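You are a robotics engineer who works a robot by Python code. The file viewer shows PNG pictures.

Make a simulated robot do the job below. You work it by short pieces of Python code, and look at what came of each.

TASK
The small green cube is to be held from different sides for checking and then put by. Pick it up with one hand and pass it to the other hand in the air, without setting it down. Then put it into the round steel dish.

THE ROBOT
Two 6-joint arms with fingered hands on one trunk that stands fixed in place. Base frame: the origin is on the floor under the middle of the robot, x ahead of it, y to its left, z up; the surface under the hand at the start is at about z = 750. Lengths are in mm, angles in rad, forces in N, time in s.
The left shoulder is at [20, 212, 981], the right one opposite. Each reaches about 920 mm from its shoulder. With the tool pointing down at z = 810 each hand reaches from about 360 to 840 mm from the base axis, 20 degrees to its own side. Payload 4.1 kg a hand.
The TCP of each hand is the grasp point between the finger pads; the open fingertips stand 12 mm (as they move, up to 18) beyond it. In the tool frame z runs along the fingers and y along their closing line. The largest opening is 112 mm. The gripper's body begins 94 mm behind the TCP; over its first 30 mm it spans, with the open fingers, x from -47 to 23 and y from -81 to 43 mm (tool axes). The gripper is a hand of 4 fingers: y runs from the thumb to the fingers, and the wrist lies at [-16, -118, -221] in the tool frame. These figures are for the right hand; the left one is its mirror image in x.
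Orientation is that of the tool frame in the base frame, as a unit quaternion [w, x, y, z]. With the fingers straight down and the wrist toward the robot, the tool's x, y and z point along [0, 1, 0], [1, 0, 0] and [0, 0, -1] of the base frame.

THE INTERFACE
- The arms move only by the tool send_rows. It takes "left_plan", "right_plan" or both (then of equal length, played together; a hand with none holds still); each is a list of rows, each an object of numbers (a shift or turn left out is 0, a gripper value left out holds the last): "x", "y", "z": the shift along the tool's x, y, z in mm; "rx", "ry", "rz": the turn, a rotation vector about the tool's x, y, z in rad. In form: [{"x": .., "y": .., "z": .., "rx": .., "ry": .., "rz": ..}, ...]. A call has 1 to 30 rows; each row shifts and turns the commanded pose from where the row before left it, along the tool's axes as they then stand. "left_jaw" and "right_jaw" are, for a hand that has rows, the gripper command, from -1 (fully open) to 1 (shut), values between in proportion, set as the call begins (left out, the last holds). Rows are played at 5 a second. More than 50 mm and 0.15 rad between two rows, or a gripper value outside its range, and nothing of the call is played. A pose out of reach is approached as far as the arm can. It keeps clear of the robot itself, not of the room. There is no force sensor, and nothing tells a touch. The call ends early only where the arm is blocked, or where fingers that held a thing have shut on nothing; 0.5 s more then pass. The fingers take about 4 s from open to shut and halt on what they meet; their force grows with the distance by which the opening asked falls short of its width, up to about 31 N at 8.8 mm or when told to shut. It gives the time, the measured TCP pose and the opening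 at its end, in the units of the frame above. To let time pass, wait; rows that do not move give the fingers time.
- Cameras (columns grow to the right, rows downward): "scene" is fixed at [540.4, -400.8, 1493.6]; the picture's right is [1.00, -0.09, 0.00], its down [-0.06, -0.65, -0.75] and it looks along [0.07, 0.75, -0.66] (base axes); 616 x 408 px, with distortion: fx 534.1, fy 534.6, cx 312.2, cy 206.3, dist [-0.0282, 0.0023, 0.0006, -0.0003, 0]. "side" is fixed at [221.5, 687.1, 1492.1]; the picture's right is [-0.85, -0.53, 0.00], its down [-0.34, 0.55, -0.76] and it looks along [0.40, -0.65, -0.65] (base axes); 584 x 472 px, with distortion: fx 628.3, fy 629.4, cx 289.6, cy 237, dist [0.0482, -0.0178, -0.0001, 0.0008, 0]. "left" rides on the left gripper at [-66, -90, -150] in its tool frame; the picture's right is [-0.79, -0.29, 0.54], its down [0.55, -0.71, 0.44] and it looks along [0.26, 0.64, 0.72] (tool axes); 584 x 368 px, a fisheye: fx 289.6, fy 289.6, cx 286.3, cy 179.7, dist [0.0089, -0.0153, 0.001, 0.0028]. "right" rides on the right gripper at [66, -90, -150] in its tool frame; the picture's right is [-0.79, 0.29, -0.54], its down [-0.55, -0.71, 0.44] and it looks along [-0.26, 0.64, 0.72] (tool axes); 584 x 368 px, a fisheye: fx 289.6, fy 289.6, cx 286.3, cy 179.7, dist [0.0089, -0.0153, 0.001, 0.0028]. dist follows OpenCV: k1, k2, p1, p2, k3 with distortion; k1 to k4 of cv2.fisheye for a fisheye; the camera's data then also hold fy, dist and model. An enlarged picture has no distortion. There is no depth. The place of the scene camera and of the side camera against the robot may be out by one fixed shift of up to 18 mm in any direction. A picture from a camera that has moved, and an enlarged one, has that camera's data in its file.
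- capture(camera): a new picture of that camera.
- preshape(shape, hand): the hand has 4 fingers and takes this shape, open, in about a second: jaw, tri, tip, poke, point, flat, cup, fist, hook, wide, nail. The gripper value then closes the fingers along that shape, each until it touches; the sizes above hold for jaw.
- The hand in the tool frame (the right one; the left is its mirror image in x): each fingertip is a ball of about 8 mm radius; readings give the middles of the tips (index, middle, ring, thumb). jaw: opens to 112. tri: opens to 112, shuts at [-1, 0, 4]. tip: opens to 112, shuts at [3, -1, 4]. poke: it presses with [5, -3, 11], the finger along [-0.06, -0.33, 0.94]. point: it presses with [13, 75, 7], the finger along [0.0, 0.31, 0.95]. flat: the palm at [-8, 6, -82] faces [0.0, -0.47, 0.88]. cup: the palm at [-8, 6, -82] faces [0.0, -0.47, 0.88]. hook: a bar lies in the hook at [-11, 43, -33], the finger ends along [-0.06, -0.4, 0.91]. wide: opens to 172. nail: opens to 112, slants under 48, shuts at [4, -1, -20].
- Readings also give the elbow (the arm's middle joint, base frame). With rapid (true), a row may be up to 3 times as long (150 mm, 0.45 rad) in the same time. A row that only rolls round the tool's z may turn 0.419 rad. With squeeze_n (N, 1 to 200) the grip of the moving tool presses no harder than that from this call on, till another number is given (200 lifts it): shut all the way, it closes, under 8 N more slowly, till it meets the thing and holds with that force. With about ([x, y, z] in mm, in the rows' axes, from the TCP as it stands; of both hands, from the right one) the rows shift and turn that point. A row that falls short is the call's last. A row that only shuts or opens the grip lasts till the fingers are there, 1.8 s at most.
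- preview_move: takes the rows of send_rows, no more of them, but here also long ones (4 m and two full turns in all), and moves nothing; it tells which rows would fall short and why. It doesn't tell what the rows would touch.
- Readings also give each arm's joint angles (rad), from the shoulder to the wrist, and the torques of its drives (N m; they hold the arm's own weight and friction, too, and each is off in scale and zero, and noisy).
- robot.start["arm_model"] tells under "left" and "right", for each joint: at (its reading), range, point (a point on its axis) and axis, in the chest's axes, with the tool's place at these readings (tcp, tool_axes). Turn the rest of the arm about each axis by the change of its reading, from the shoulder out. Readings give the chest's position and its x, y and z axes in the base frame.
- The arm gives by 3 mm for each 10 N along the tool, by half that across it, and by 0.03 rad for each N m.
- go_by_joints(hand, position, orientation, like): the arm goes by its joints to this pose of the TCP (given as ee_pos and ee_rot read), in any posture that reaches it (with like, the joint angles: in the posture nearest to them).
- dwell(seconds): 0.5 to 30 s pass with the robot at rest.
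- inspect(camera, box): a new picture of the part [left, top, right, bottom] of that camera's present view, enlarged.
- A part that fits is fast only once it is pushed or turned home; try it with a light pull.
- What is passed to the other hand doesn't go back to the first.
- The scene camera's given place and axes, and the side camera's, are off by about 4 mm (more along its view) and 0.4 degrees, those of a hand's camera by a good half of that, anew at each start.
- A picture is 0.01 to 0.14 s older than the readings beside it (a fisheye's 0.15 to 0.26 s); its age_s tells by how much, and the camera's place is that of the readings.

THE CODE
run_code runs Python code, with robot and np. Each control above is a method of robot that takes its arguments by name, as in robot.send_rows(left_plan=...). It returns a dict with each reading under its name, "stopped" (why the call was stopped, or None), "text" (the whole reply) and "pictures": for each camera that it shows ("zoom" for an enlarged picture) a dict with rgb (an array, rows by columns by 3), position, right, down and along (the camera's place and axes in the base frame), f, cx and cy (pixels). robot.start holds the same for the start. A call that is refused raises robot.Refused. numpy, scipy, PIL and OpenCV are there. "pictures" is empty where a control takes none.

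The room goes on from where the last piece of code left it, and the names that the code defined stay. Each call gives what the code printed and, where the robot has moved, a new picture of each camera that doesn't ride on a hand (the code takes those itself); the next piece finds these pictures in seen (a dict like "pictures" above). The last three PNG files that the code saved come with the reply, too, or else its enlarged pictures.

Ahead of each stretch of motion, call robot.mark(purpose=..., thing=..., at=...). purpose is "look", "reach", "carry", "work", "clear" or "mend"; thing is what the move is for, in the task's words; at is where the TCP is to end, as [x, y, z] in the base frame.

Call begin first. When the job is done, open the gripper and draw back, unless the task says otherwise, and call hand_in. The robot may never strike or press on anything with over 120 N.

Request:
begin()

```text
The code runs in /workdir/runs/start0.
time_s: 0.0
left_ee_pos: [398.7, 360.9, 1039.3]
left_ee_rot: [0.001, 0.586, 0.81, 0.0]
left_width: 111.8
left_shape: jaw
left_fingertips: [[-12.7, 62.9, 3.5], [10.2, 64.3, 3.8], [34.0, 64.3, 0.2], [-0.3, -65.1, 1.6]]
left_joint angles: [-0.038, -0.169, 0.0, 2.272, -0.99, 0.599, 0.963]
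left_joint torques: [-1.85, -5.48, -0.23, -6.58, -1.09, -0.58, 0.04]
left_elbow: [-7.7, 338.9, 1334.8]
right_ee_pos: [517.0, 0.9, 1037.9]
right_ee_rot: [0.0, 0.587, 0.81, 0.0]
right_width: 111.6
right_shape: jaw
right_fingertips: [[12.1, 62.9, 4.2], [-11.1, 64.2, 4.3], [-34.3, 64.2, 0.3], [0.0, -63.8, 1.2]]
right_joint angles: [-0.653, 0.435, 0.0, 1.829, -0.846, 0.602, 0.873]
right_joint torques: [-4.4, -13.29, 0.35, -6.24, -0.9, -0.73, 0.09]
right_elbow: [171.5, -214.8, 1323.4]
chest position: [-1.6, 0.3, 980.6]
chest axes: [[1.0, 0.0, 0.0], [0.0, 1.0, 0.0], [0.0, 0.0, 1.0]]
at 0 s; pictures: scene, side
```

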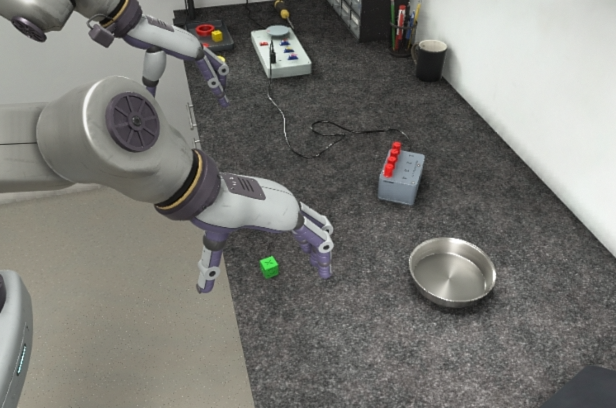

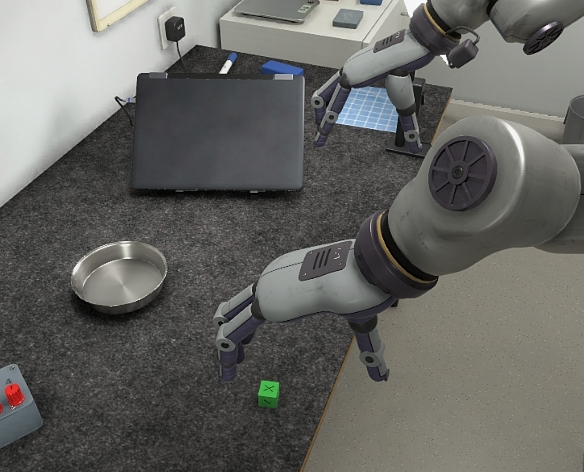

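```python
import numpy as np, cv2
from PIL import Image
print(robot.start.keys())
print(robot.start['arm_model'])
for k,p in robot.start['pictures'].items(): print(k,{a:b for a,b in p.items() if a!='rgb'})
z1=robot.inspect(camera='scene',box=[234,240,304,292])
z2=robot.inspect(camera='side',box=[229,362,309,426])
z3=robot.inspect(camera='scene',box=[390,220,520,325])
print(z1['text'])
for z in (z1,z2,z3): print({k:{a:b for a,b in p.items() if a!='rgb'} for k,p in z['pictures'].items()})
```

```text
dict_keys(['stopped', 'text', 'time_s', 'left_ee_pos', 'left_ee_rot', 'left_width', 'left_shape', 'left_fingertips', 'left_joint angles', 'left_joint torques', 'left_elbow', 'right_ee_pos', 'right_ee_rot', 'right_width', 'right_shape', 'right_fingertips', 'right_joint angles', 'right_joint torques', 'right_elbow', 'chest position', 'chest axes', 'pictures', 'arm_model'])
{'left': {'at': [-0.0384, -0.16877, 0.0, 2.27207, -0.9896, 0.59935, 0.96325], 'range': [[-2.25147, 2.25147], [-1.46608, 2.05949], [0.0, 0.0], [0.03491, 2.56563], [-2.86234, 2.86234], [-2.00713, 2.00713], [-3.00197, 3.00197]], 'point': [[20.0, 156.6, -151.4], [20.0, 211.9, 0.0], [1.3, 250.3, 103.2], [-6.7, 340.8, 350.1], [89.1, 332.4, 337.9], [281.3, 340.0, 279.9], [321.3, 353.1, 224.0]], 'axis': [[0.0, 0.3429, 0.9394], [0.0384, 0.9387, -0.3427], [0.0, 0.0, 0.0], [0.0384, 0.9387, -0.3427], [-0.8609, 0.2051, 0.4656], [0.4451, 0.7469, 0.4939], [-0.5718, -0.1874, 0.7987]], 'slides': [False, False, False, False, False, False, False], 'tcp': [398.8, 361.1, 58.5], 'tool_axes': [[-0.3117, 0.9502, -0.0002], [0.9502, 0.3117, -0.0001], [0.0, -0.0003, -1.0]]}, 'right': {'at': [-0.65188, 0.43424, 0.0, 1.82893, -0.84718, 0.60127, 0.87266], 'range': [[-2.25147, 2.25147], [-1.46608, 2.05949], [0.0, 0.0], [0.03491, 2.56563],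 [-2.86234, 2.86234], [-2.00713, 2.00713], [-3.00197, 3.00197]], 'point': [[20.0, -156.6, -151.4], [20.0, -211.9, 0.0], [57.3, -219.9, 104.9], [170.7, -214.4, 342.3], [244.1, -151.7, 333.9], [409.9, -52.4, 278.8], [449.9, -39.2, 222.9]], 'axis': [[0.0, 0.3429, -0.9394], [-0.6067, 0.7467, 0.2726], [0.0, 0.0, 0.0], [-0.6067, 0.7467, 0.2726], [0.6118, 0.6576, -0.4396], [-0.782, 0.4195, -0.4609], [0.5716, 0.1882, -0.7987]], 'slides': [False, False, False, False, False, False, False], 'tcp': [517.0, 0.2, 57.4], 'tool_axes': [[-0.3125, 0.9499, 0.0002], [0.9499, 0.3125, 0.0], [-0.0001, 0.0002, -1.0]]}}
scene {'position': array([ 540.4, -400.8, 1493.6]), 'right': array([ 0.9961, -0.0878,  0.    ]), 'down': array([-0.0577, -0.6542, -0.7541]), 'along': array([ 0.0662,  0.7512, -0.6567]), 'f': 534.1, 'cx': 312.2, 'cy': 206.3, 'fy': 534.6, 'dist': array([-0.0282,  0.0023,  0.0006, -0.0003,  0.    ]), 'model': 'radial', 'age_s': 0.022}
right {'position': array([ 411.5,   35.9, 1188.7]), 'right': array([ 0.5203, -0.6628,  0.5386]), 'down': array([-0.5014, -0.7475, -0.4357]), 'along': array([ 0.6914, -0.0434, -0.7212]), 'f': 289.6, 'cx': 286.3, 'cy': 179.7, 'fy': 289.6, 'dist': array([ 0.0089, -0.0153,  0.001 ,  0.0028]), 'model': 'fisheye', 'age_s': 0.182}
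left {'position': array([ 334.7,  272. , 1189.1]), 'right': array([-0.025 , -0.8422, -0.5386]), 'down': array([-0.848 ,  0.3032, -0.4347]), 'along': array([ 0.5294,  0.4459, -0.7218]), 'f': 289.6, 'cx': 286.3, 'cy': 179.7, 'fy': 289.6, 'dist': array([ 0.0089, -0.0153,  0.001 ,  0.0028]), 'model': 'fisheye', 'age_s': 0.22}
side {'position': array([ 221.5,  687.1, 1492.1]), 'right': array([-0.8503, -0.5263,  0.    ]), 'down': array([-0.342 ,  0.5525, -0.7601]), 'along': array([ 0.4   , -0.6463, -0.6498]), 'f': 628.3, 'cx': 289.6, 'cy': 237.0, 'fy': 629.4, 'dist': array([ 0.0482, -0.0178, -0.0001,  0.0008,  0.    ]), 'model': 'radial', 'age_s': 0.047}
7.90 times; it has an f, cx and cy of its own
{'zoom': {'position': array([ 540.4, -400.8, 1493.6]), 'right': array([ 0.9961, -0.0878,  0.    ]), 'down': array([-0.0577, -0.6542, -0.7541]), 'along': array([ 0.0662,  0.7512, -0.6567]), 'f': 4219.7, 'cx': 649.6, 'cy': -266.2, 'age_s': 0.022}}
{'zoom': {'position': array([ 221.5,  687.1, 1492.1]), 'right': array([-0.8503, -0.5263,  0.    ]), 'down': array([-0.342 ,  0.5525, -0.7601]), 'along': array([ 0.4   , -0.6463, -0.6498]), 'f': 4594.3, 'cx': 442.3, 'cy': -905.1, 'age_s': 0.047}}
{'zoom': {'position': array([ 540.4, -400.8, 1493.6]), 'right': array([ 0.9961, -0.0878,  0.    ]), 'down': array([-0.0577, -0.6542, -0.7541]), 'along': array([ 0.0662,  0.7512, -0.6567]), 'f': 2078.4, 'cx': -250.3, 'cy': -53.3, 'age_s': 0.022}}
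at 0 s; pictures: 002_zoom.png, 003_zoom.png, 004_zoom.png
```

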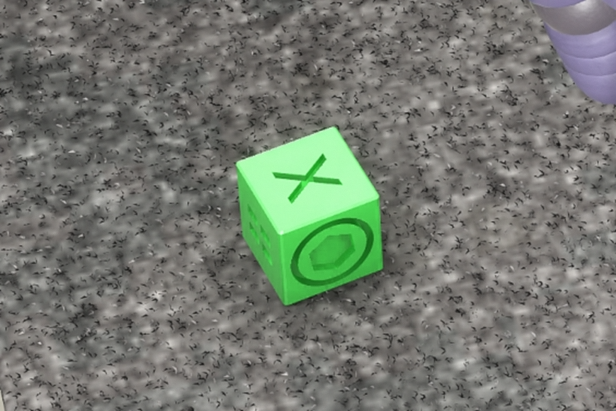

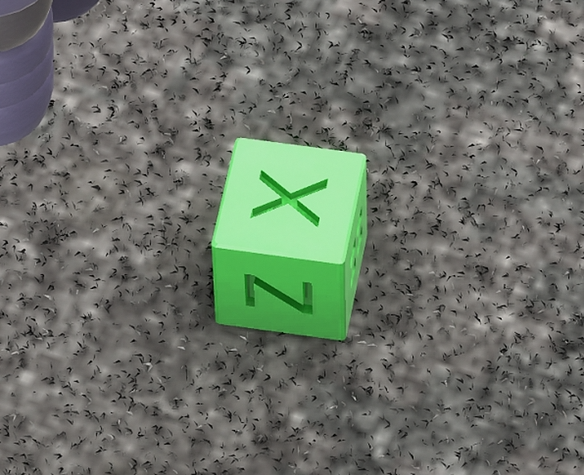

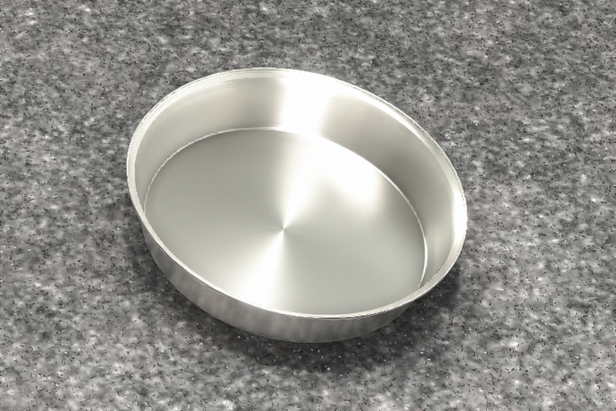

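```python
def ray(p,u,v):
    fy=p.get('fy',p['f'])
    K=np.array([[p['f'],0,p['cx']],[0,fy,p['cy']],[0,0,1.]])
    pt=np.array([[[u,v]]],float)
    if p.get('model')=='fisheye':
        x,y=cv2.fisheye.undistortPoints(pt,K,np.array(p['dist']))[0,0]
    elif 'dist' in p:
        x,y=cv2.undistortPoints(pt,K,np.array(p['dist']))[0,0]
    else: x,y=(u-p['cx'])/p['f'],(v-p['cy'])/fy
    d=x*p['right']+y*p['down']+p['along']
    return np.array(p['position']),d/np.linalg.norm(d)
def proj(p,X):
    X=np.atleast_2d(X)-p['position']
    c=np.stack([X@p['right'],X@p['down'],X@p['along']],1)
    fy=p.get('fy',p['f'])
    K=np.array([[p['f'],0,p['cx']],[0,fy,p['cy']],[0,0,1.]])
    if p.get('model')=='fisheye':
        return cv2.fisheye.projectPoints(c[:,None],np.zeros(3),np.zeros(3),K,np.array(p['dist']))[0][:,0]
    return cv2.projectPoints(c,np.zeros(3),np.zeros(3),K,np.array(p.get('dist',np.zeros(5))))[0][:,0]
def tri(rs):
    A=np.zeros((3,3));b=np.zeros(3)
    for o,d in rs:
        M=np.eye(3)-np.outer(d,d);A+=M;b+=M@o
    X=np.linalg.solve(A,b)
    return X,[round(float(np.linalg.norm(np.cross(X-o,d))),1) for o,d in rs]
def onz(r,z):
    o,d=r;return o+d*(z-o[2])/d[2]
np.set_printoptions(precision=3,suppress=True,linewidth=150)
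A=z1['pictures']['zoom'];B=z2['pictures']['zoom']
ca=[(236,163),(335,126),(380,196),(280,234)]
cb=[(346,259),(211,246),(236,138),(366,154)]
for a,b in zip(ca,cb):
    print(tri([ray(A,*a),ray(B,*b)]),onz(ray(A,*a),775),onz(ray(B,*b),775))
print(onz(ray(A,286,305),750),onz(ray(A,383,268),750),onz(ray(B,216,324),750),onz(ray(B,344,340),750))
for k in ('left','right'):
    p=robot.start['pictures'][k]
    Image.fromarray(p['rgb']).resize((1168,736),Image.LANCZOS).save(k+'.png')
z4=robot.inspect(camera='side',box=[55,222,185,330])
Image.fromarray(z4['pictures']['zoom']['rgb']).save('z4.png')
```

```text
(array([502.409, 270.293, 782.673]), [2.0, 2.0]) [503.85  278.473 775.   ] [503.411 265.489 775.   ]
(array([525.386, 280.555, 782.011]), [2.0, 2.0]) [527.124 288.288 775.   ] [526.282 276.274 775.   ]
(array([534.944, 257.88 , 781.807]), [2.0, 2.0]) [536.744 265.169 775.   ] [535.88  253.525 775.   ]
(array([512.039, 248.207, 781.95 ]), [1.9, 1.9]) [513.54  255.437 775.   ] [512.923 243.645 775.   ]
[513.507 256.003 750.   ] [536.408 265.452 750.   ] [526.281 276.043 750.   ] [503.763 266.268 750.   ]
at 0 s; pictures: left.png, right.png, z4.png
```

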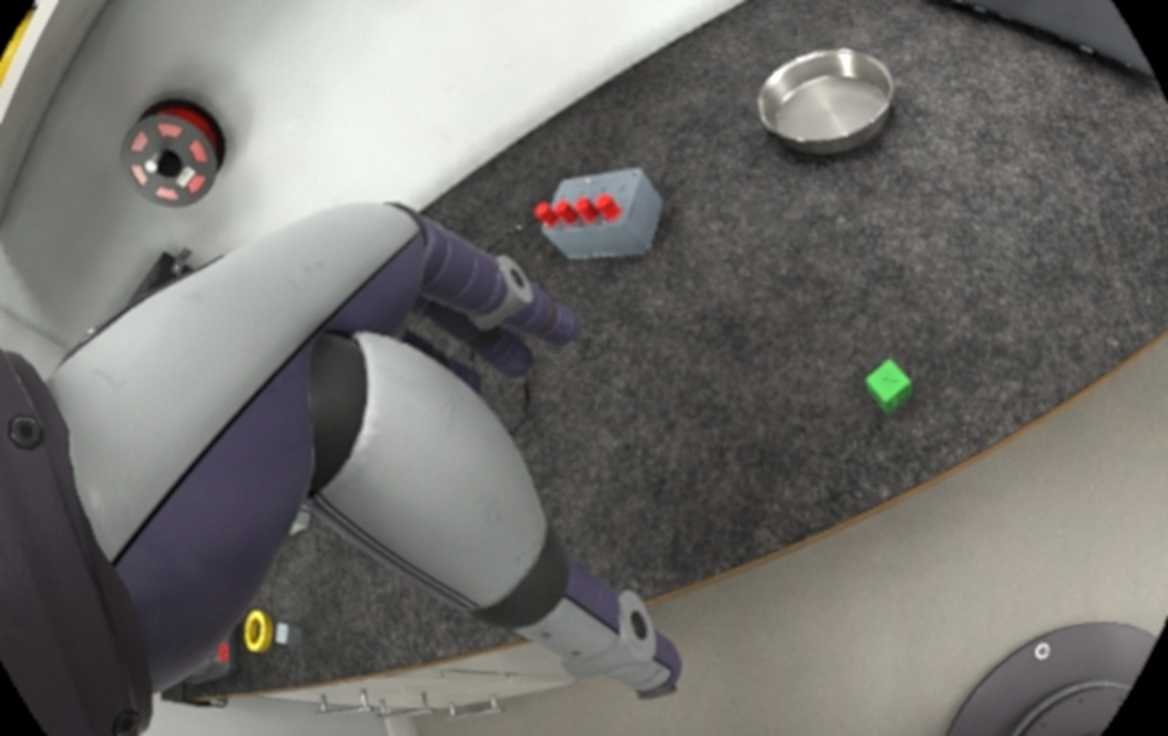

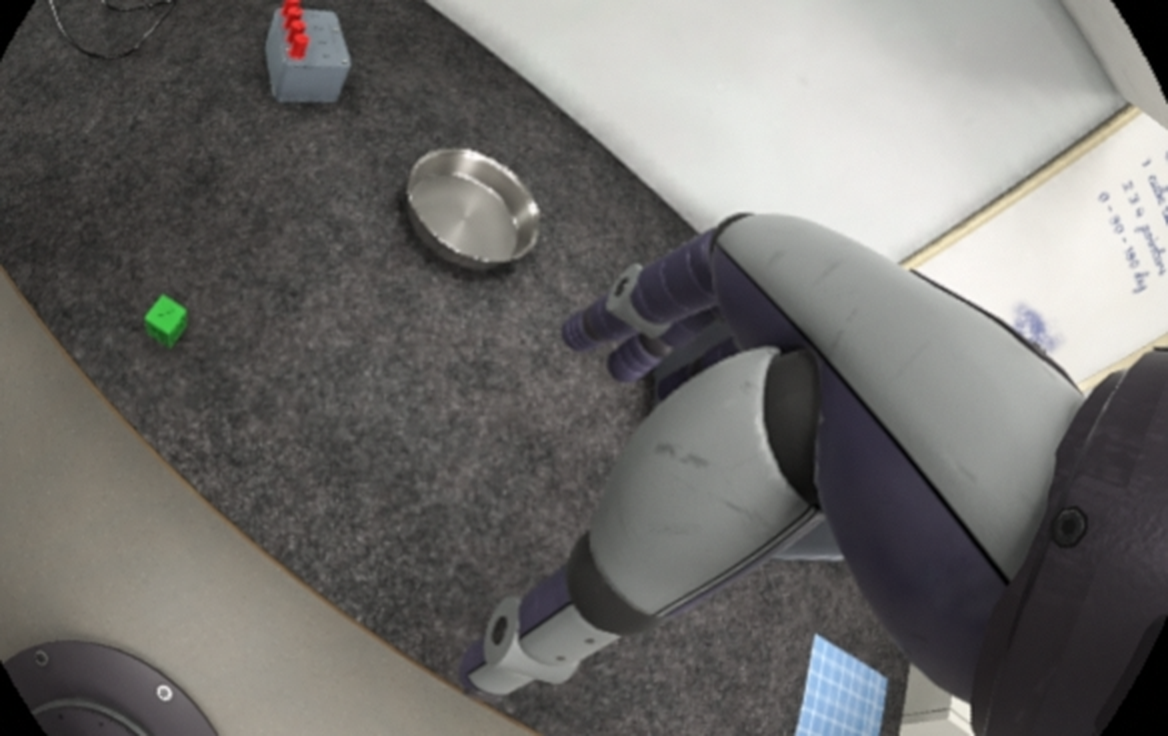

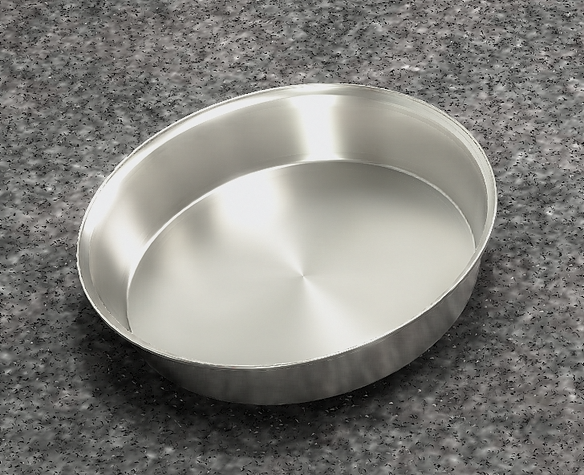

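```python
z5=robot.inspect(camera='left',box=[444-36,192-24,444+36,192+24])
z6=robot.inspect(camera='right',box=[83-36,160-24,83+36,160+24])
C=z5['pictures']['zoom'];D=z6['pictures']['zoom']
for p in (C,D): print({a:b for a,b in p.items() if a!='rgb'},p['rgb'].shape)
print(tri([ray(z3['pictures']['zoom'],283.5,229),ray(z4['pictures']['zoom'],303,275)]))
```

```text
{'position': array([ 334.7,  272. , 1189.1]), 'right': array([-0.025, -0.842, -0.539]), 'down': array([-0.848,  0.303, -0.435]), 'along': array([ 0.529,  0.446, -0.722]), 'f': 1676.9, 'cx': -748.9, 'cy': 206.8, 'age_s': 0.22} (584, 584, 3)
{'position': array([ 411.5,   35.9, 1188.7]), 'right': array([ 0.52 , -0.663,  0.539]), 'down': array([-0.501, -0.748, -0.436]), 'along': array([ 0.691, -0.043, -0.721]), 'f': 1305.4, 'cx': 1433.6, 'cy': 410.0, 'age_s': 0.182} (584, 584, 3)
(array([838.746, 209.888, 767.195]), [2.2, 2.2])
at 0 s; pictures: 006_zoom.png, 007_zoom.png
```

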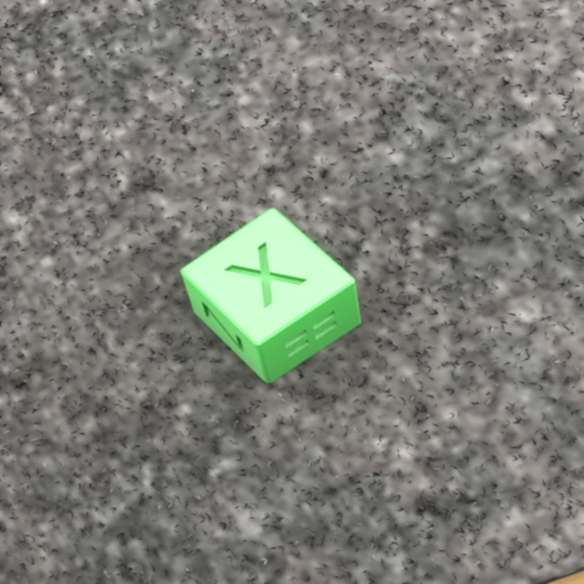

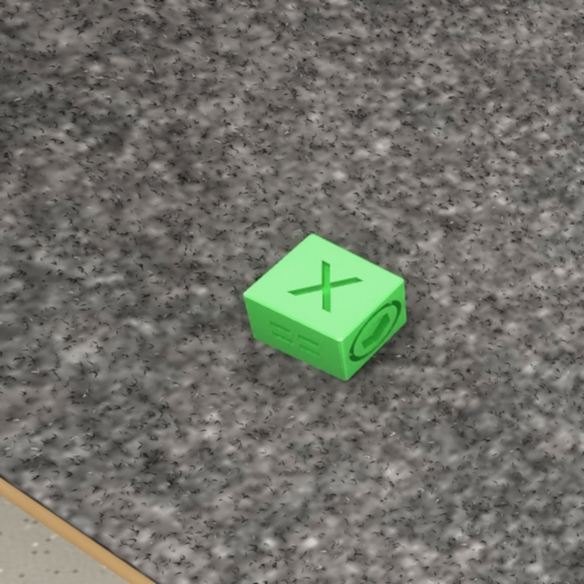

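```python
cc=[(259,343),(181,271),(274,208),(356,279)]
cd=[(244,294),(312,233),(405,279),(340,341)]
P=[]
for c,d in zip(cc,cd):
    X,e=tri([ray(C,*c),ray(D,*d)]);P.append(X);print(X,e,onz(ray(C,*c),775),onz(ray(D,*d),775))
print(np.mean(P,0))
print(tri([ray(C,269,383),ray(D,254,338)]),tri([ray(C,361,321),ray(D,345,381)]))
z7=robot.inspect(camera='left',box=[413-45,50-36,413+45,50+36])
z8=robot.inspect(camera='right',box=[236-45,104-36,236+45,104+36])
```

```text
[504.935 258.039 773.844] [0.9, 0.9] [505.384 258.331 775.   ] [503.813 256.986 775.   ]
[527.571 267.97  773.324] [0.7, 0.7] [527.581 268.198 775.   ] [526.37  266.651 775.   ]
[537.244 245.061 773.253] [0.7, 0.7] [537.106 245.348 775.   ] [536.053 243.853 775.   ]
[514.253 235.36  773.88 ] [1.0, 1.0] [514.803 235.721 775.   ] [513.008 234.357 775.   ]
[521.001 251.607 773.575]
(array([504.945, 258.261, 748.42 ]), [0.9, 0.9]) (array([514.323, 235.606, 749.07 ]), [1.1, 1.1])
at 0 s; pictures: 008_zoom.png, 009_zoom.png
```

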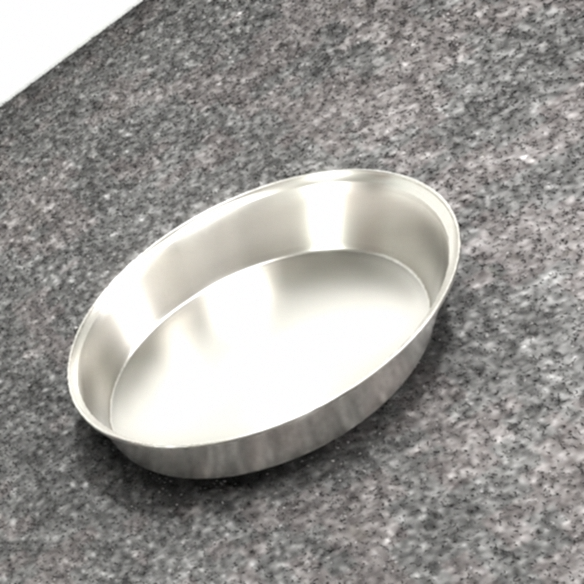

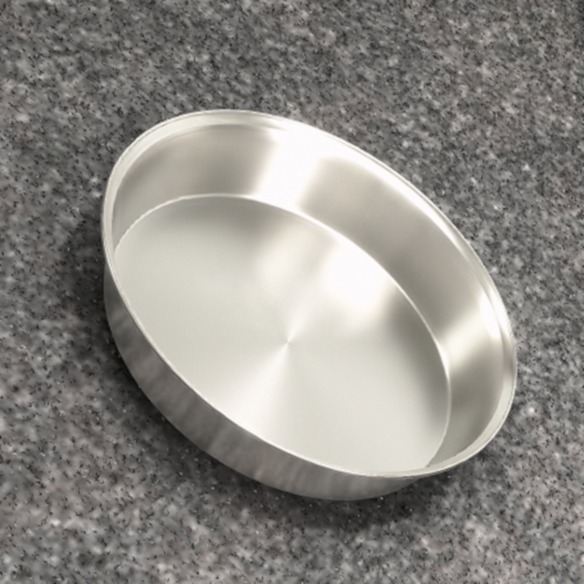

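```python
from scipy.optimize import least_squares
from scipy.spatial.transform import Rotation as Rot, Slerp
E=z7['pictures']['zoom'];F=z8['pictures']['zoom'];G=z3['pictures']['zoom'];H=z4['pictures']['zoom']
rimE=[(68,375),(355,169),(460,238),(170,447),(100,432),(300,412),(400,349),(200,210)]
rimF=[(102,220),(225,110),(518,365),(392,478),(200,399),(400,179),(300,459)]
rimG=[(127,170),(262,68),(467,215),(330,319),(200,277)]
rimH=[(77,258),(335,84),(497,192),(240,367),(400,323)]
def fit(pairs):
    def f(v):
        return [np.linalg.norm(onz(ray(p,*uv),v[2])[:2]-v[:2])-v[3] for p,r in pairs for uv in r]
    s=least_squares(f,[840,200,785,75]);return s.x,np.abs(s.fun).max()
print(fit([(E,rimE),(F,rimF)]));print(fit([(G,rimG),(H,rimH)]))
print([onz(ray(F,289,342),z) for z in (750,755,760)])
AM=robot.start['arm_model'];CH=np.array([0,0,980.8])
def fk(h,q,full=False):
    m=AM[h];R=np.eye(3);t=np.zeros(3);pts=[]
    for i in range(7):
        a=np.array(m['axis'][i]);p=np.array(m['point'][i])
        pts.append(R@p+t+CH)
        if np.linalg.norm(a)<.5: continue
        Ri=Rot.from_rotvec(a/np.linalg.norm(a)*(q[i]-m['at'][i])).as_matrix()
        t=R@(p-Ri@p)+t;R=R@Ri
    T=np.array(m['tool_axes']).T
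    out=(R@np.array(m['tcp'])+t+CH,R@T)
    return out+(np.array(pts),) if full else out
IDX=[0,1,3,4,5,6]
def ik(h,p,R,q0):
    rg=np.array(AM[h]['range'])[IDX]
    def f(v):
        q=np.zeros(7);q[IDX]=v
        a,b=fk(h,q)
        return np.r_[(a-p)/300,Rot.from_matrix(b@R.T).as_rotvec()]
    s=least_squares(f,np.clip(np.array(q0)[IDX],rg[:,0]+1e-3,rg[:,1]-1e-3),bounds=(rg[:,0],rg[:,1]),max_nfev=40)
    q=np.zeros(7);q[IDX]=s.x
    return q,np.linalg.norm(s.fun)
def Rq(q): return Rot.from_quat([q[1],q[2],q[3],q[0]]).as_matrix()
def Ryz(y,z):
    z=np.array(z,float);z/=np.linalg.norm(z);y=np.array(y,float);y-=z*(y@z);y/=np.linalg.norm(y)
    return np.stack([np.cross(y,z),y,z],1)
qR0=np.array(robot.start['right_joint angles']);qL0=np.array(robot.start['left_joint angles'])
print(fk('right',qR0),fk('left',qL0))
cube=np.array([521,251.6,761.3]);yaw=np.radians(23.3)
for k in (0,1):
    a=yaw+k*np.pi/2
    print(k,ik('right',cube+[0,0,10],Ryz([np.cos(a),np.sin(a),0],[0,0,-1]),qR0))
for lean in (0,10,20,30,40):
    l=np.radians(lean)
    print(lean,ik('left',np.array([841,197,775]),Ryz([1,0,0],[np.sin(l),0,-np.cos(l)]),qL0))
```

```text
(array([841.895, 197.727, 791.132,  75.433]), np.float64(4.083389065569207))
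(array([839.039, 210.856, 796.706,  74.69 ]), np.float64(2.8700055839650673))
[array([852.048, 201.918, 750.   ]), array([847.027, 200.026, 755.   ]), array([842.006, 198.134, 760.   ])]
(array([ 516.538,    0.756, 1037.822]), array([[-0.313,  0.95 , -0.001],
       [ 0.95 ,  0.313,  0.   ],
       [ 0.   , -0.001, -1.   ]])) (array([ 398.83 ,  361.274, 1039.415]), array([[-0.312,  0.95 ,  0.   ],
       [ 0.95 ,  0.312,  0.   ],
       [-0.   ,  0.   , -1.   ]]))
0 (array([-0.749,  1.2  ,  0.   ,  1.578, -1.694,  0.429,  1.85 ]), np.float64(3.827697434396938e-11))
1 (array([-0.458,  1.642,  0.   ,  0.302, -2.797, -1.314,  1.559]), np.float64(0.014785291612361553))
0 (array([-0.086,  1.453,  0.   ,  0.36 , -0.537,  0.683,  0.27 ]), np.float64(0.10165576005462673))
10 (array([-0.071,  1.468,  0.   ,  0.385, -0.601,  0.529,  0.322]), np.float64(0.0012565738547967705))
20 (array([ 0.1  ,  1.259,  0.   ,  0.981, -2.468,  0.164,  2.126]), np.float64(1.840247291196017e-13))
30 (array([ 0.111,  1.267,  0.   ,  1.005, -2.862,  0.316,  2.509]), np.float64(0.06339039897890146))
40 (array([ 0.082,  1.301,  0.   ,  1.045, -2.862,  0.538,  2.536]), np.float64(0.1638300477940228))
at 0 s; pictures: none, as the robot has not moved
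```

```python
import time
Rpick=Ryz([np.cos(yaw),np.sin(yaw),0],[0,0,-1])
qRp,_=ik('right',cube+[0,0,10],Rpick,qR0)
def margin(h,q):
    rg=np.array(AM[h]['range'])[IDX];v=q[IDX]
    return min((v-rg[:,0]).min(),(rg[:,1]-v).min())
t0=time.time();res=[]
Hc=np.array([540,130,960.])
for az in (60,90,120):
  for el in (-40,-20,0,20):
    zR=np.array([np.cos(np.radians(az))*np.cos(np.radians(el)),np.sin(np.radians(az))*np.cos(np.radians(el)),np.sin(np.radians(el))])
    y0=np.array([np.sin(np.radians(az)),-np.cos(np.radians(az)),0])
    for roll in (-90,-60,-30,0,30,60,90):
        RR=Ryz(y0,zR)@Rot.from_euler('z',roll,degrees=True).as_matrix()
        qr,er=ik('right',Hc,RR,qRp)
        if er>1e-3: continue
        for sg in (1,-1):
            RL=Ryz(sg*RR[:,0],-zR)
            if RL[0,1]<-.5: continue
            ql,e=ik('left',Hc,RL,qL0)
            if e>1e-3: continue
            res.append((np.linalg.norm(qr-qRp)+np.linalg.norm(ql-qL0),az,el,roll,sg,qr,ql,margin('right',qr),margin('left',ql)))
res.sort(key=lambda r:r[0])
for r in res[:30]: print(round(r[0],2),*r[1:7],round(r[7],2),round(r[8],2))
print(time.time()-t0)
```

```text
3.78 120 20 0 -1 [-0.152  1.187  0.     1.702 -1.297 -1.43   1.978] [-0.159  0.407  0.     1.824  0.191  0.62   2.063] 0.58 0.74
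3.79 120 0 0 -1 [-0.152  1.035  0.     1.73  -1.44  -1.145  1.924] [0.059 0.448 0.    1.835 0.908 0.633 1.261] 0.84 0.73
3.92 120 0 30 -1 [-0.16   0.943  0.     1.696 -1.747 -0.903  2.619] [0.111 0.562 0.    1.61  0.803 1.049 1.775] 0.38 0.96
3.97 90 20 60 1 [-0.271  0.867  0.     2.063 -1.062 -0.907  2.731] [ 0.312  0.675  0.     2.113 -1.426 -1.211  1.129] 0.27 0.45
4.04 120 -20 0 -1 [-0.196  0.899  0.     1.745 -1.591 -0.857  1.919] [0.26  0.591 0.    1.857 1.399 0.91  0.653] 0.82 0.71
4.09 120 -20 30 -1 [-0.221  0.834  0.     1.679 -2.033 -0.646  2.772] [0.256 0.688 0.    1.626 1.131 1.212 1.323] 0.23 0.79
4.1 90 0 60 1 [-0.347  0.729  0.     2.034 -1.215 -0.483  2.893] [ 0.338  0.859  0.     2.087 -1.363 -1.539  1.142] 0.11 0.47
4.14 120 -20 -30 -1 [-0.145  1.047  0.     1.598 -1.589 -1.192  1.471] [ 0.128  0.573  0.     2.457 -0.809 -1.05   2.443] 0.82 0.11
4.19 120 -40 0 -1 [-0.27   0.796  0.     1.739 -1.821 -0.573  2.004] [0.356 0.805 0.    1.827 1.608 1.263 0.349] 0.83 0.74
4.27 120 20 30 1 [-0.128  1.083  0.     1.685 -1.564 -1.181  2.582] [ 0.23   0.69   0.     2.371 -0.992 -1.506  0.312] 0.42 0.19
4.28 120 -40 -30 -1 [-0.196  0.92   0.     1.602 -1.796 -0.924  1.523] [ 0.199  0.812  0.     2.42  -0.93  -1.502  2.414] 0.96 0.15
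4.28 90 20 0 -1 [-0.355  1.117  0.     2.066 -0.571 -1.605  1.548] [-0.074  0.594  0.     1.425  0.251  1.119  1.535] 0.4 0.89
4.29 120 20 -60 -1 [-0.203  1.552  0.     1.171 -1.194 -1.973  1.279] [-0.205  0.36   0.     2.281  0.178 -0.399  1.245] 0.03 0.28
4.32 90 0 0 -1 [-0.375  0.918  0.     2.134 -0.534 -1.216  1.402] [0.092 0.674 0.    1.374 0.614 1.223 1.226] 0.43 0.78
4.37 90 20 -30 -1 [-0.327  1.277  0.     1.897 -0.673 -1.901  1.117] [-0.04   0.482  0.     1.674  0.421  0.701  0.94 ] 0.11 0.89
4.39 120 0 -60 -1 [-0.136  1.396  0.     1.233 -1.476 -1.75   1.205] [-0.053  0.5    0.     2.479 -0.316 -0.97   1.713] 0.26 0.09
4.41 90 0 30 -1 [-0.411  0.786  0.     2.118 -0.582 -0.775  1.932] [0.084 0.851 0.    1.038 0.578 1.663 1.748] 0.45 0.34
4.48 90 -20 0 -1 [-0.457  0.757  0.     2.102 -0.419 -0.768  1.235] [0.219 0.806 0.    1.326 0.912 1.396 0.995] 0.46 0.61
4.52 120 0 30 1 [-0.16   0.943  0.     1.696 -1.747 -0.903  2.619] [ 0.256  0.93   0.     2.286 -1.084 -1.915  0.275] 0.38 0.09
4.53 90 -20 30 -1 [-0.533  0.685  0.     1.994 -0.351 -0.279  1.68 ] [0.191 0.971 0.    0.992 0.839 1.785 1.563] 0.57 0.22
4.53 90 20 30 -1 [-0.34   0.959  0.     2.124 -0.665 -1.218  2.041] [-0.056  0.779  0.     1.07   0.297  1.594  1.975] 0.44 0.41
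4.55 120 20 0 1 [-0.152  1.187  0.     1.702 -1.297 -1.43   1.978] [ 0.333  0.748  0.     2.172 -1.411 -1.525  0.046] 0.58 0.39
4.55 90 20 30 1 [-0.34   0.959  0.     2.124 -0.665 -1.218  2.041] [ 0.357  0.829  0.     1.886 -1.663 -1.486  0.824] 0.44 0.52
4.59 90 -20 90 1 [-0.523  0.821  0.     1.308  0.248  0.913  1.952] [ 0.313  0.883  0.     2.176 -1.239 -1.543  1.648] 1.05 0.39
4.6 90 0 30 1 [-0.411  0.786  0.     2.118 -0.582 -0.775  1.932] [ 0.352  1.01   0.     1.853 -1.547 -1.79   0.787] 0.45 0.22
4.65 120 -20 -60 -1 [-0.123  1.243  0.     1.264 -1.712 -1.521  1.207] [ 0.054  0.727  0.     2.506 -0.518 -1.476  1.834] 0.49 0.06
4.67 90 0 -30 -1 [-0.296  1.066  0.     2.041 -0.727 -1.554  0.973] [0.147 0.586 0.    1.606 0.888 0.904 0.538] 0.45 0.96
4.71 90 0 90 1 [-0.371  0.836  0.     1.374  0.74   0.851  1.464] [ 0.3    0.695  0.     2.207 -1.27  -1.213  1.593] 1.16 0.36
4.72 120 0 0 1 [-0.152  1.035  0.     1.73  -1.44  -1.145  1.924] [ 0.341  0.971  0.     2.076 -1.443 -1.895 -0.083] 0.84 0.11
4.78 90 -40 90 1 [-0.652  0.906  0.     1.127 -0.106  1.185  2.266] [ 0.261  1.07   0.     2.126 -1.171 -1.868  1.733] 0.74 0.14
2.33589768409729
at 0 s; pictures: none, as the robot has not moved
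```

```python
for x in (842,820):
  for yw in (-60,-40,-20,0,20,40,60):
    for ph in (-30,-15,0,15,30):
        a=np.radians(yw)
        R=Ryz([np.cos(a),np.sin(a),0],[0,0,-1])@Rot.from_euler('y',ph,degrees=True).as_matrix()
        best=None
        for s in ([0,1.2,0,1,-.6,.6,.3],[0,1.2,0,1,.8,.6,-.3]):
            q,e=ik('left',np.array([x,198,780.]),R,s)
            if best is None or e<best[1]: best=(q,e)
        if best[1]<1e-3: print(x,yw,ph,R[:,2],best[0],round(margin('left',best[0]),2))
```

```text
842 40 -30 [ 0.321 -0.383 -0.866] [-0.006  1.278  0.     0.921 -1.318  0.334  1.888] 0.78
842 60 -30 [ 0.433 -0.25  -0.866] [-0.082  1.341  0.     0.853 -1.423  0.64   2.267] 0.72
820 -60 30 [ 0.433  0.25  -0.866] [-0.037  1.406  0.     0.324  0.063  0.707 -1.353] 0.29
820 -40 30 [ 0.321  0.383 -0.866] [-0.078  1.259  0.     0.897 -0.887  0.283 -0.173] 0.8
820 -20 30 [ 0.171  0.47  -0.866] [-0.118  1.339  0.     0.811 -1.286  0.519  0.463] 0.72
820 20 -30 [ 0.171 -0.47  -0.866] [ 0.006  1.296  0.     0.657 -0.185  0.413  0.518] 0.62
820 20 -15 [ 0.089 -0.243 -0.966] [-0.064  1.399  0.     0.465 -0.553  0.645  0.713] 0.43
820 40 -30 [ 0.321 -0.383 -0.866] [ 0.035  1.18   0.     1.15  -1.745  0.296  2.309] 0.69
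820 40 -15 [ 0.166 -0.198 -0.966] [-0.102  1.357  0.     0.683 -1.017  0.683  1.454] 0.65
820 60 -30 [ 0.433 -0.25  -0.866] [-0.065  1.234  0.     1.103 -1.63   0.62   2.509] 0.49
at 0 s; pictures: none, as the robot has not moved
```

```python
robot.mark(purpose='reach',thing='small green cube',at=[521,252,770])
r=robot.preshape(shape='tip',hand='right')
print(r['text'])
robot.inspect(camera='scene',box=[160,150,360,310])
robot.inspect(camera='side',box=[290,0,490,170])
p=robot.capture(camera='right')['pictures']['right']
```

```text
time_s: 0.9
left_ee_pos: [398.7, 360.9, 1039.4]
left_ee_rot: [0.001, 0.586, 0.81, 0.0]
left_width: 111.8
left_shape: jaw
left_fingertips: [[-12.7, 62.9, 3.5], [10.2, 64.3, 3.8], [34.0, 64.3, 0.2], [-0.3, -65.1, 1.6]]
left_joint angles: [-0.038, -0.169, 0.0, 2.272, -0.99, 0.599, 0.963]
left_joint torques: [-1.81, -5.66, -0.24, -6.85, -1.07, -0.56, 0.02]
left_elbow: [-7.7, 338.9, 1334.8]
right_ee_pos: [517.0, 0.9, 1037.9]
right_ee_rot: [0.0, 0.587, 0.81, 0.0]
right_width: 111.9
right_shape: tip
right_fingertips: [[12.1, 62.9, 4.2], [-10.7, -15.0, -34.3], [-26.8, -18.8, -38.2], [0.0, -63.8, 1.2]]
right_joint angles: [-0.653, 0.435, 0.0, 1.829, -0.848, 0.602, 0.873]
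right_joint torques: [-4.37, -13.51, -0.22, -6.03, -0.87, -0.6, 0.04]
right_elbow: [171.5, -214.8, 1323.4]
chest position: [-1.6, 0.3, 980.6]
chest axes: [[1.0, 0.0, 0.0], [0.0, 1.0, 0.0], [0.0, 0.0, 1.0]]
at 1 s; pictures: scene, side, 011_zoom.png, 012_zoom.png
```

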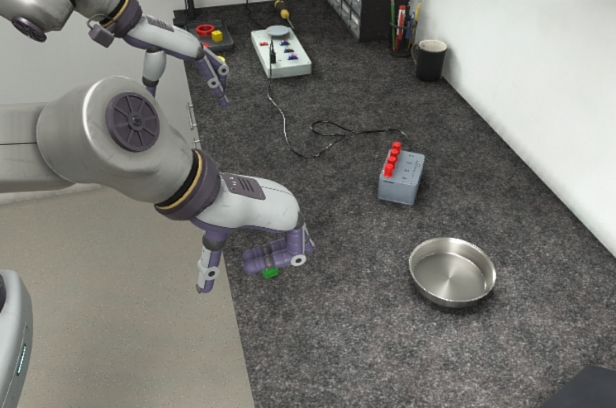

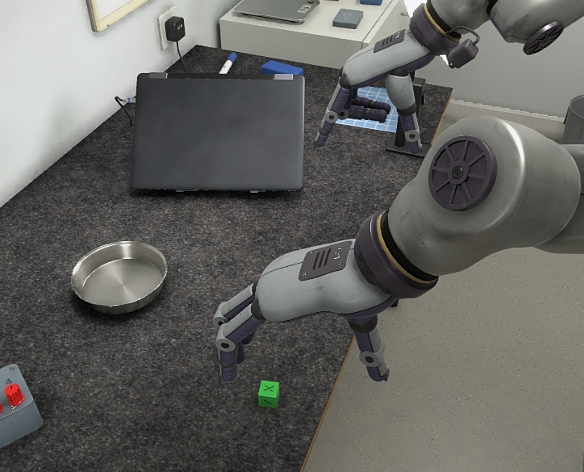

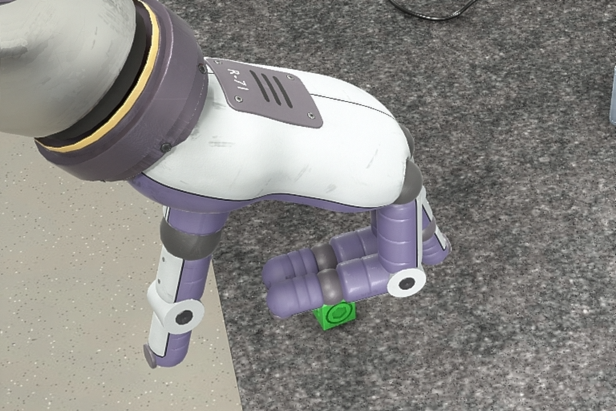

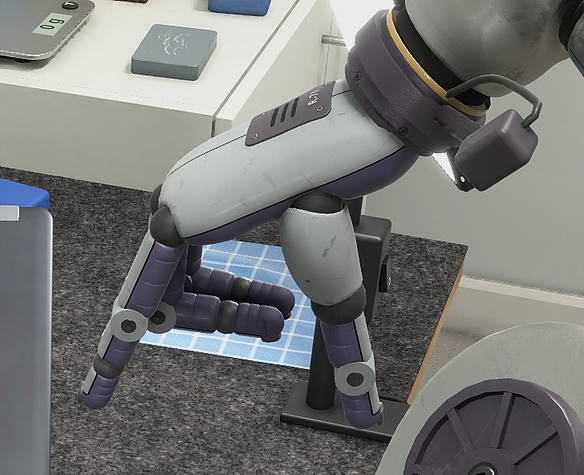

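```python
def path_q(h,p0,R0,p1,R1,q0,n=10):
    sl=Slerp([0,1],Rot.from_matrix([R0,R1]));q=q0;Q=[q0];em=0
    for s in np.linspace(0,1,n+1)[1:]:
        q,e=ik(h,p0+(p1-p0)*s,sl(s).as_matrix(),q);Q.append(q);em=max(em,e)
    return np.array(Q),em
pL0=np.array(robot.start['left_ee_pos']);RL0=Rq(robot.start['left_ee_rot'])
ang=lambda A,B: np.degrees(Rot.from_matrix(A.T@B).magnitude())
t0=time.time();res=[]
for Hc in (np.array([560,150,940.]),np.array([620,160,940.])):
 for az in (60,75,90,105,120):
  for el in (-45,-30,-15,0):
    zR=np.array([np.cos(np.radians(az))*np.cos(np.radians(el)),np.sin(np.radians(az))*np.cos(np.radians(el)),np.sin(np.radians(el))])
    y0=np.array([np.sin(np.radians(az)),-np.cos(np.radians(az)),0])
    for roll in (-75,-60,-45,-30,-15,0,15,30,45,60,75):
        RR=Ryz(y0,zR)@Rot.from_euler('z',roll,degrees=True).as_matrix()
        qr,er=ik('right',Hc,RR,qRp)
        if er>1e-3 or margin('right',qr)<.3 or abs(qr[5])<.25: continue
        for sg in (1,-1):
          for ph in (25,-25):
            RL=Ryz(sg*RR[:,0],-zR)@Rot.from_euler('y',ph,degrees=True).as_matrix()
            if RL[0,1]<-.4: continue
            ql,e=ik('left',Hc,RL,qL0)
            if e>1e-3 or margin('left',ql)<.3 or abs(ql[5])<.25: continue
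            a=np.radians(-35 if ph>0 else 40)
            RP=Ryz([np.cos(a),np.sin(a),0],[0,0,-1])@Rot.from_euler('y',ph,degrees=True).as_matrix()
            res.append((ang(Rpick,RR)+ang(RL0,RL)+ang(RL,RP),Hc[0],az,el,roll,sg,ph,qr,ql,np.linalg.norm(qr-qRp)+2*np.linalg.norm(ql-qL0)))
res.sort(key=lambda r:r[0])
for r in res[:20]: print(round(r[0]),*r[1:9],round(r[9],2))
print()
res.sort(key=lambda r:r[-1])
for r in res[:20]: print(round(r[0]),*r[1:9],round(r[9],2))
print(time.time()-t0)
```

```text
260 620.0 75 0 -75 -1 25 [-0.256  1.371  0.     1.47  -0.881 -1.685  0.407] [ 0.167  0.886  0.     0.97   0.783  1.177 -0.211] 8.29
262 620.0 75 0 -60 -1 25 [-0.306  1.324  0.     1.587 -0.7   -1.651  0.57 ] [0.123 0.964 0.    0.77  0.604 1.35  0.142] 8.1
268 620.0 90 0 -75 -1 25 [-0.192  1.474  0.     1.163 -1.131 -1.648  0.727] [ 0.167  0.729  0.     1.308  0.924  0.832 -0.276] 7.84
270 620.0 75 0 -45 -1 25 [-0.358  1.271  0.     1.684 -0.526 -1.584  0.752] [0.091 1.152 0.    0.344 0.495 1.687 0.49 ] 8.64
271 560.0 90 0 -60 -1 25 [-0.227  1.279  0.     1.7   -1.006 -1.703  0.642] [0.128 0.629 0.    1.475 0.758 0.853 0.016] 7.21
271 620.0 90 0 -60 -1 25 [-0.22   1.387  0.     1.366 -0.999 -1.582  0.834] [0.125 0.777 0.    1.168 0.677 0.971 0.151] 7.21
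274 620.0 105 0 30 1 25 [-0.238  1.045  0.     1.581 -1.402 -0.73   2.519] [ 0.244  0.896  0.     2.076 -0.926 -1.614  0.357] 6.58
275 560.0 75 -15 -60 -1 25 [-0.335  1.085  0.     1.982 -0.683 -1.518  0.387] [ 0.215  0.872  0.     1.113  0.86   1.331 -0.058] 8.18
275 620.0 75 -15 -60 -1 25 [-0.311  1.161  0.     1.719 -0.723 -1.378  0.513] [0.207 1.079 0.    0.644 0.83  1.5   0.146] 8.51
275 560.0 75 -15 -75 -1 25 [-0.271  1.113  0.     1.905 -0.899 -1.536  0.224] [ 0.262  0.83   0.     1.257  1.042  1.231 -0.409] 8.58
275 620.0 75 -15 -75 -1 25 [-0.255  1.203  0.     1.621 -0.93  -1.42   0.38 ] [ 0.355  0.945  0.     1.339 -2.075 -1.2    2.509] 8.55
280 560.0 90 0 -45 -1 25 [-0.267  1.218  0.     1.82  -0.853 -1.629  0.813] [0.098 0.694 0.    1.329 0.575 1.038 0.38 ] 6.82
280 620.0 90 0 -45 -1 25 [-0.253  1.307  0.     1.523 -0.868 -1.495  0.972] [0.101 0.869 0.    0.96  0.526 1.205 0.49 ] 7.11
281 560.0 75 -15 -45 -1 25 [-0.406  1.048  0.     2.038 -0.471 -1.459  0.571] [0.176 0.955 0.    0.917 0.725 1.51  0.26 ] 8.1
283 560.0 75 0 -30 -1 25 [-0.448  1.159  0.     2.004 -0.331 -1.656  0.873] [0.06  0.975 0.    0.767 0.424 1.621 0.593] 7.93
283 560.0 90 -15 -75 -1 25 [-0.183  1.178  0.     1.67  -1.24  -1.491  0.491] [ 0.335  0.662  0.     2.015 -1.604 -0.934  2.031] 6.83
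283 620.0 90 -15 -75 -1 25 [-0.177  1.31   0.     1.315 -1.27  -1.423  0.705] [ 0.328  0.781  0.     1.737 -1.713 -0.944  2.227] 7.13
284 560.0 90 -15 -60 -1 25 [-0.224  1.122  0.     1.8   -1.058 -1.43   0.612] [ 0.243  0.726  0.     1.428  1.024  1.034 -0.165] 7.72
284 620.0 90 -15 -60 -1 25 [-0.212  1.232  0.     1.49  -1.103 -1.338  0.795] [0.226 0.866 0.    1.111 0.948 1.119 0.011] 7.66
284 560.0 90 0 45 1 25 [-0.405  0.836  0.     1.987 -0.786 -0.58   2.329] [ 0.327  0.767  0.     2.181 -1.188 -1.424  0.656] 6.16

346 560.0 105 0 15 -1 -25 [-0.272  0.972  0.     1.889 -1.034 -0.928  1.915] [0.043 0.485 0.    1.767 0.726 0.649 1.736] 5.74
346 560.0 120 0 -15 -1 25 [-0.159  1.207  0.     1.532 -1.401 -1.291  1.727] [0.102 0.613 0.    1.51  0.612 0.925 1.045] 5.79
329 560.0 120 0 -30 -1 25 [-0.152  1.298  0.     1.414 -1.403 -1.447  1.543] [0.068 0.535 0.    1.659 0.642 0.671 0.834] 5.8
346 620.0 105 0 15 -1 -25 [-0.243  1.082  0.     1.606 -1.189 -0.86   2.119] [0.049 0.611 0.    1.517 0.634 0.749 1.851] 5.81
363 560.0 120 0 15 -1 -25 [-0.174  1.072  0.     1.615 -1.553 -0.994  2.266] [-0.026  0.424  0.     1.924  0.884  0.351  1.796] 5.96
284 620.0 90 0 45 1 25 [-0.353  0.94   0.     1.747 -1.032 -0.511  2.56 ] [ 0.307  0.85   0.     1.934 -1.197 -1.358  0.81 ] 5.99
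330 620.0 105 0 0 -1 -25 [-0.234  1.142  0.     1.583 -1.098 -1.024  1.825] [0.079 0.582 0.    1.645 0.906 0.545 1.376] 6.01
365 560.0 120 0 0 -1 25 [-0.168  1.13   0.     1.599 -1.442 -1.135  1.963] [0.138 0.705 0.    1.357 0.634 1.17  1.224] 6.01
296 560.0 105 -15 -75 -1 25 [-0.142  1.311  0.     1.309 -1.517 -1.556  0.824] [ 0.232  0.578  0.     2.246 -1.072 -0.88   1.713] 6.02
351 620.0 105 -15 15 -1 -25 [-0.284  0.991  0.     1.615 -1.304 -0.608  2.127] [0.181 0.681 0.    1.494 0.997 0.891 1.515] 6.03
329 620.0 120 0 -30 -1 25 [-0.147  1.501  0.     0.907 -1.451 -1.405  1.848] [0.072 0.67  0.    1.389 0.558 0.785 0.944] 6.04
351 560.0 105 -15 15 -1 -25 [-0.329  0.871  0.     1.89  -1.054 -0.649  1.869] [0.197 0.567 0.    1.748 1.096 0.832 1.348] 6.06
332 560.0 90 0 15 -1 -25 [-0.408  0.934  0.     2.033 -0.513 -0.983  1.652] [0.08  0.581 0.    1.559 0.607 0.946 1.66 ] 6.07
321 560.0 120 -15 -45 -1 25 [-0.141  1.285  0.     1.281 -1.592 -1.414  1.38 ] [ 0.215  0.519  0.     2.233 -1.239 -0.663  2.37 ] 6.11
363 620.0 120 0 15 -1 -25 [-0.156  1.233  0.     1.223 -1.714 -1.019  2.538] [-0.019  0.537  0.     1.709  0.71   0.427  1.979] 6.11
309 560.0 105 0 -30 -1 25 [-0.209  1.193  0.     1.723 -1.077 -1.434  1.23 ] [0.089 0.648 0.    1.423 0.553 0.972 0.746] 6.12
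284 560.0 90 0 45 1 25 [-0.405  0.836  0.     1.987 -0.786 -0.58   2.329] [ 0.327  0.767  0.     2.181 -1.188 -1.424  0.656] 6.16
300 560.0 75 0 60 1 25 [-0.532  0.792  0.     1.997 -0.391 -0.42   2.413] [ 0.365  0.761  0.     1.953 -1.553 -1.235  1.179] 6.17
346 620.0 120 0 -15 -1 25 [-0.15   1.374  0.     1.111 -1.486 -1.263  1.991] [0.104 0.762 0.    1.202 0.555 1.06  1.148] 6.2
330 560.0 105 0 0 -1 -25 [-0.256  1.036  0.     1.87  -0.988 -1.11   1.642] [0.09  0.471 0.    1.872 1.077 0.488 1.171] 6.24
20.763060331344604
at 1 s; pictures: none, as the robot has not moved
```

```python
cmd={h:(np.array(r[h+'_ee_pos'],float),Rq(r[h+'_ee_rot'])) for h in ('left','right')}
def poses(h,p1,R1,ctrl=(),n=None,step=40,astep=.12):
    p0,R0=cmd[h];pts=[p0,*[np.array(c,float) for c in ctrl],np.array(p1,float)]
    def bez(s):
        a=list(pts)
        while len(a)>1: a=[a[i]*(1-s)+a[i+1]*s for i in range(len(a)-1)]
        return a[0]
    ss=np.linspace(0,1,200);PP=np.array([bez(s) for s in ss]);L=np.r_[0,np.cumsum(np.linalg.norm(np.diff(PP,axis=0),axis=1))]+ss*1e-6
    if n is None: n=max(2,int(np.ceil(1.3*max(L[-1]/step,np.radians(ang(R0,R1))/astep))))
    sl=Slerp([0,1],Rot.from_matrix([R0,R1]));out=[]
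    for t in np.linspace(0,1,n+1)[1:]:
        u=min(1,.4*t+.6*(3*t*t-2*t**3))
        out.append((bez(np.interp(u*L[-1],L,ss)),sl(u).as_matrix()))
    return out
def rows(h,ps):
    p,R=cmd[h];out=[]
    for p1,R1 in ps:
        d=R.T@(p1-p);w=Rot.from_matrix(R.T@R1).as_rotvec()
        out.append(dict(zip(('x','y','z','rx','ry','rz'),map(float,np.r_[d,w]))));p,R=p1,R1
    return out
def show(r,hs=('left','right')):
    print('t',r['time_s'],'stopped',r['stopped'])
    for h in hs:
        print(h,r[h+'_ee_pos'],r[h+'_ee_rot'],'w',r[h+'_width'],r[h+'_fingertips'],'q',r[h+'_joint angles'],'tq',r[h+'_joint torques'])
        print('   err',np.array(r[h+'_ee_pos'])-cmd[h][0],round(ang(Rq(r[h+'_ee_rot']),cmd[h][1]),2))
def go(plans,**kw):
    global r
    a={h+'_plan':rows(h,ps) for h,ps in plans.items()}
    r=robot.send_rows(**a,**kw)
    for h,ps in plans.items(): cmd[h]=ps[-1]
    show(r,list(plans));return r
jaw=lambda w:1-w/56
th=np.radians(13.5)
Rg=Ryz([np.cos(th),np.sin(th),0],[0,0,-1])
pg=cube-Rg@np.array([4,-.5,0]);pre=np.r_[pg[:2],825]
ps=poses('right',pre,Rg,ctrl=[[pre[0],pre[1]-25,925]])
pv=robot.preview_move(right_plan=rows('right',ps));print(pv['text'],len(ps))
```

```text
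Traceback (most recent call last):
  File "code10", line 2, in <module>
    cmd={h:(np.array(r[h+'_ee_pos'],float),Rq(r[h+'_ee_rot'])) for h in ('left','right')}
                     ~^^^^^^^^^^^^^
TypeError: tuple indices must be integers or slices, not str
at 1 s; pictures: none, as the robot has not moved
```

```python
cmd={h:(np.array(robot.start[h+'_ee_pos'],float),Rq(robot.start[h+'_ee_rot'])) for h in ('left','right')}
def poses(h,p1,R1,ctrl=(),n=None,step=40,astep=.12):
    p0,R0=cmd[h];pts=[p0,*[np.array(c,float) for c in ctrl],np.array(p1,float)]
    def bez(s):
        a=list(pts)
        while len(a)>1: a=[a[i]*(1-s)+a[i+1]*s for i in range(len(a)-1)]
        return a[0]
    ss=np.linspace(0,1,200);PP=np.array([bez(s) for s in ss]);L=np.r_[0,np.cumsum(np.linalg.norm(np.diff(PP,axis=0),axis=1))]+ss*1e-6
    if n is None: n=max(2,int(np.ceil(1.3*max(L[-1]/step,np.radians(ang(R0,R1))/astep))))
    sl=Slerp([0,1],Rot.from_matrix([R0,R1]));out=[]
    for t in np.linspace(0,1,n+1)[1:]:
        u=min(1,.4*t+.6*(3*t*t-2*t**3))
        out.append((bez(np.interp(u*L[-1],L,ss)),sl(u).as_matrix()))
    return out
def rows(h,ps):
    p,R=cmd[h];out=[]
    for p1,R1 in ps:
        d=R.T@(p1-p);w=Rot.from_matrix(R.T@R1).as_rotvec()
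        out.append(dict(zip(('x','y','z','rx','ry','rz'),map(float,np.r_[d,w]))));p,R=p1,R1
    return out
def show(r,hs=('left','right')):
    print('t',r['time_s'],'stopped',r['stopped'])
    for h in hs:
        print(h,r[h+'_ee_pos'],r[h+'_ee_rot'],'w',r[h+'_width'],r[h+'_fingertips'],'q',r[h+'_joint angles'],'tq',r[h+'_joint torques'])
        print('   err',np.array(r[h+'_ee_pos'])-cmd[h][0],round(ang(Rq(r[h+'_ee_rot']),cmd[h][1]),2))
def go(plans,**kw):
    global last
    a={h+'_plan':rows(h,ps) for h,ps in plans.items()}
    last=robot.send_rows(**a,**kw)
    for h,ps in plans.items(): cmd[h]=ps[-1]
    show(last,list(plans));return last
jaw=lambda w:1-w/56
th=np.radians(13.5)
Rg=Ryz([np.cos(th),np.sin(th),0],[0,0,-1])
pg=cube-Rg@np.array([4,-.5,0]);pre=np.r_[pg[:2],815]
ps=poses('right',pre,Rg,ctrl=[[pre[0],pre[1]-25,915]])
pv=robot.preview_move(right_plan=rows('right',ps));print(pv['text'],len(ps),pre)
q=qR0
for p_,R_ in ps:
    q,e=ik('right',p_,R_,q);print(p_,q,fk('right',q,True)[2][[3,4,5]].round(0).tolist())
```

```text
every row is in reach
right fingertips at the last pose, as now bent (base frame): [[581.0, 274.0, 811.0], [510.0, 233.0, 849.0], [510.0, 216.0, 852.0], [460.0, 232.0, 813.0]] 12 [522.42  247.827 815.   ]
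[ 517.327   14.295 1030.401] [-0.667  0.462  0.     1.832 -0.886  0.593  0.934] [[176.0, -205.0, 1321.0], [248.0, -141.0, 1310.0], [410.0, -38.0, 1252.0]]
[ 517.798   33.741 1019.208] [-0.686  0.502  0.     1.832 -0.937  0.582  1.014] [[183.0, -192.0, 1317.0], [253.0, -126.0, 1303.0], [410.0, -18.0, 1241.0]]
[ 518.379   57.846 1004.757] [-0.709  0.555  0.     1.825 -0.997  0.572  1.108] [[192.0, -175.0, 1311.0], [259.0, -107.0, 1293.0], [410.0, 7.0, 1226.0]]
[519.032  85.183 987.45 ] [-0.733  0.619  0.     1.809 -1.059  0.566  1.209] [[202.0, -154.0, 1302.0], [267.0, -85.0, 1281.0], [411.0, 35.0, 1209.0]]
[519.717 114.289 967.673] [-0.757  0.691  0.     1.782 -1.119  0.563  1.307] [[213.0, -131.0, 1291.0], [274.0, -60.0, 1266.0], [411.0, 65.0, 1189.0]]
[520.394 143.661 945.827] [-0.78   0.77   0.     1.744 -1.17   0.564  1.396] [[223.0, -106.0, 1277.0], [281.0, -34.0, 1248.0], [411.0, 96.0, 1167.0]]
[521.025 171.761 922.372] [-0.801  0.852  0.     1.698 -1.214  0.567  1.474] [[232.0, -82.0, 1260.0], [288.0, -9.0, 1229.0], [411.0, 125.0, 1144.0]]
[521.568 197.041 897.902] [-0.817  0.933  0.     1.648 -1.251  0.57   1.541] [[239.0, -58.0, 1242.0], [293.0, 15.0, 1208.0], [412.0, 151.0, 1119.0]]
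[521.988 218.02  873.284] [-0.828  1.007  0.     1.602 -1.287  0.572  1.6  ] [[246.0, -38.0, 1223.0], [298.0, 35.0, 1187.0], [412.0, 173.0, 1095.0]]
[522.262 233.523 849.862] [-0.832  1.072  0.     1.565 -1.324  0.571  1.655] [[252.0, -23.0, 1206.0], [302.0, 50.0, 1167.0], [412.0, 189.0, 1071.0]]
[522.391 243.167 829.62 ] [-0.831  1.12   0.     1.542 -1.365  0.568  1.706] [[256.0, -13.0, 1191.0], [306.0, 60.0, 1151.0], [411.0, 199.0, 1051.0]]
[522.42  247.827 815.   ] [-0.827  1.152  0.     1.533 -1.4    0.564  1.748] [[260.0, -7.0, 1181.0], [309.0, 65.0, 1139.0], [411.0, 204.0, 1036.0]]
at 1 s; pictures: scene, side
```

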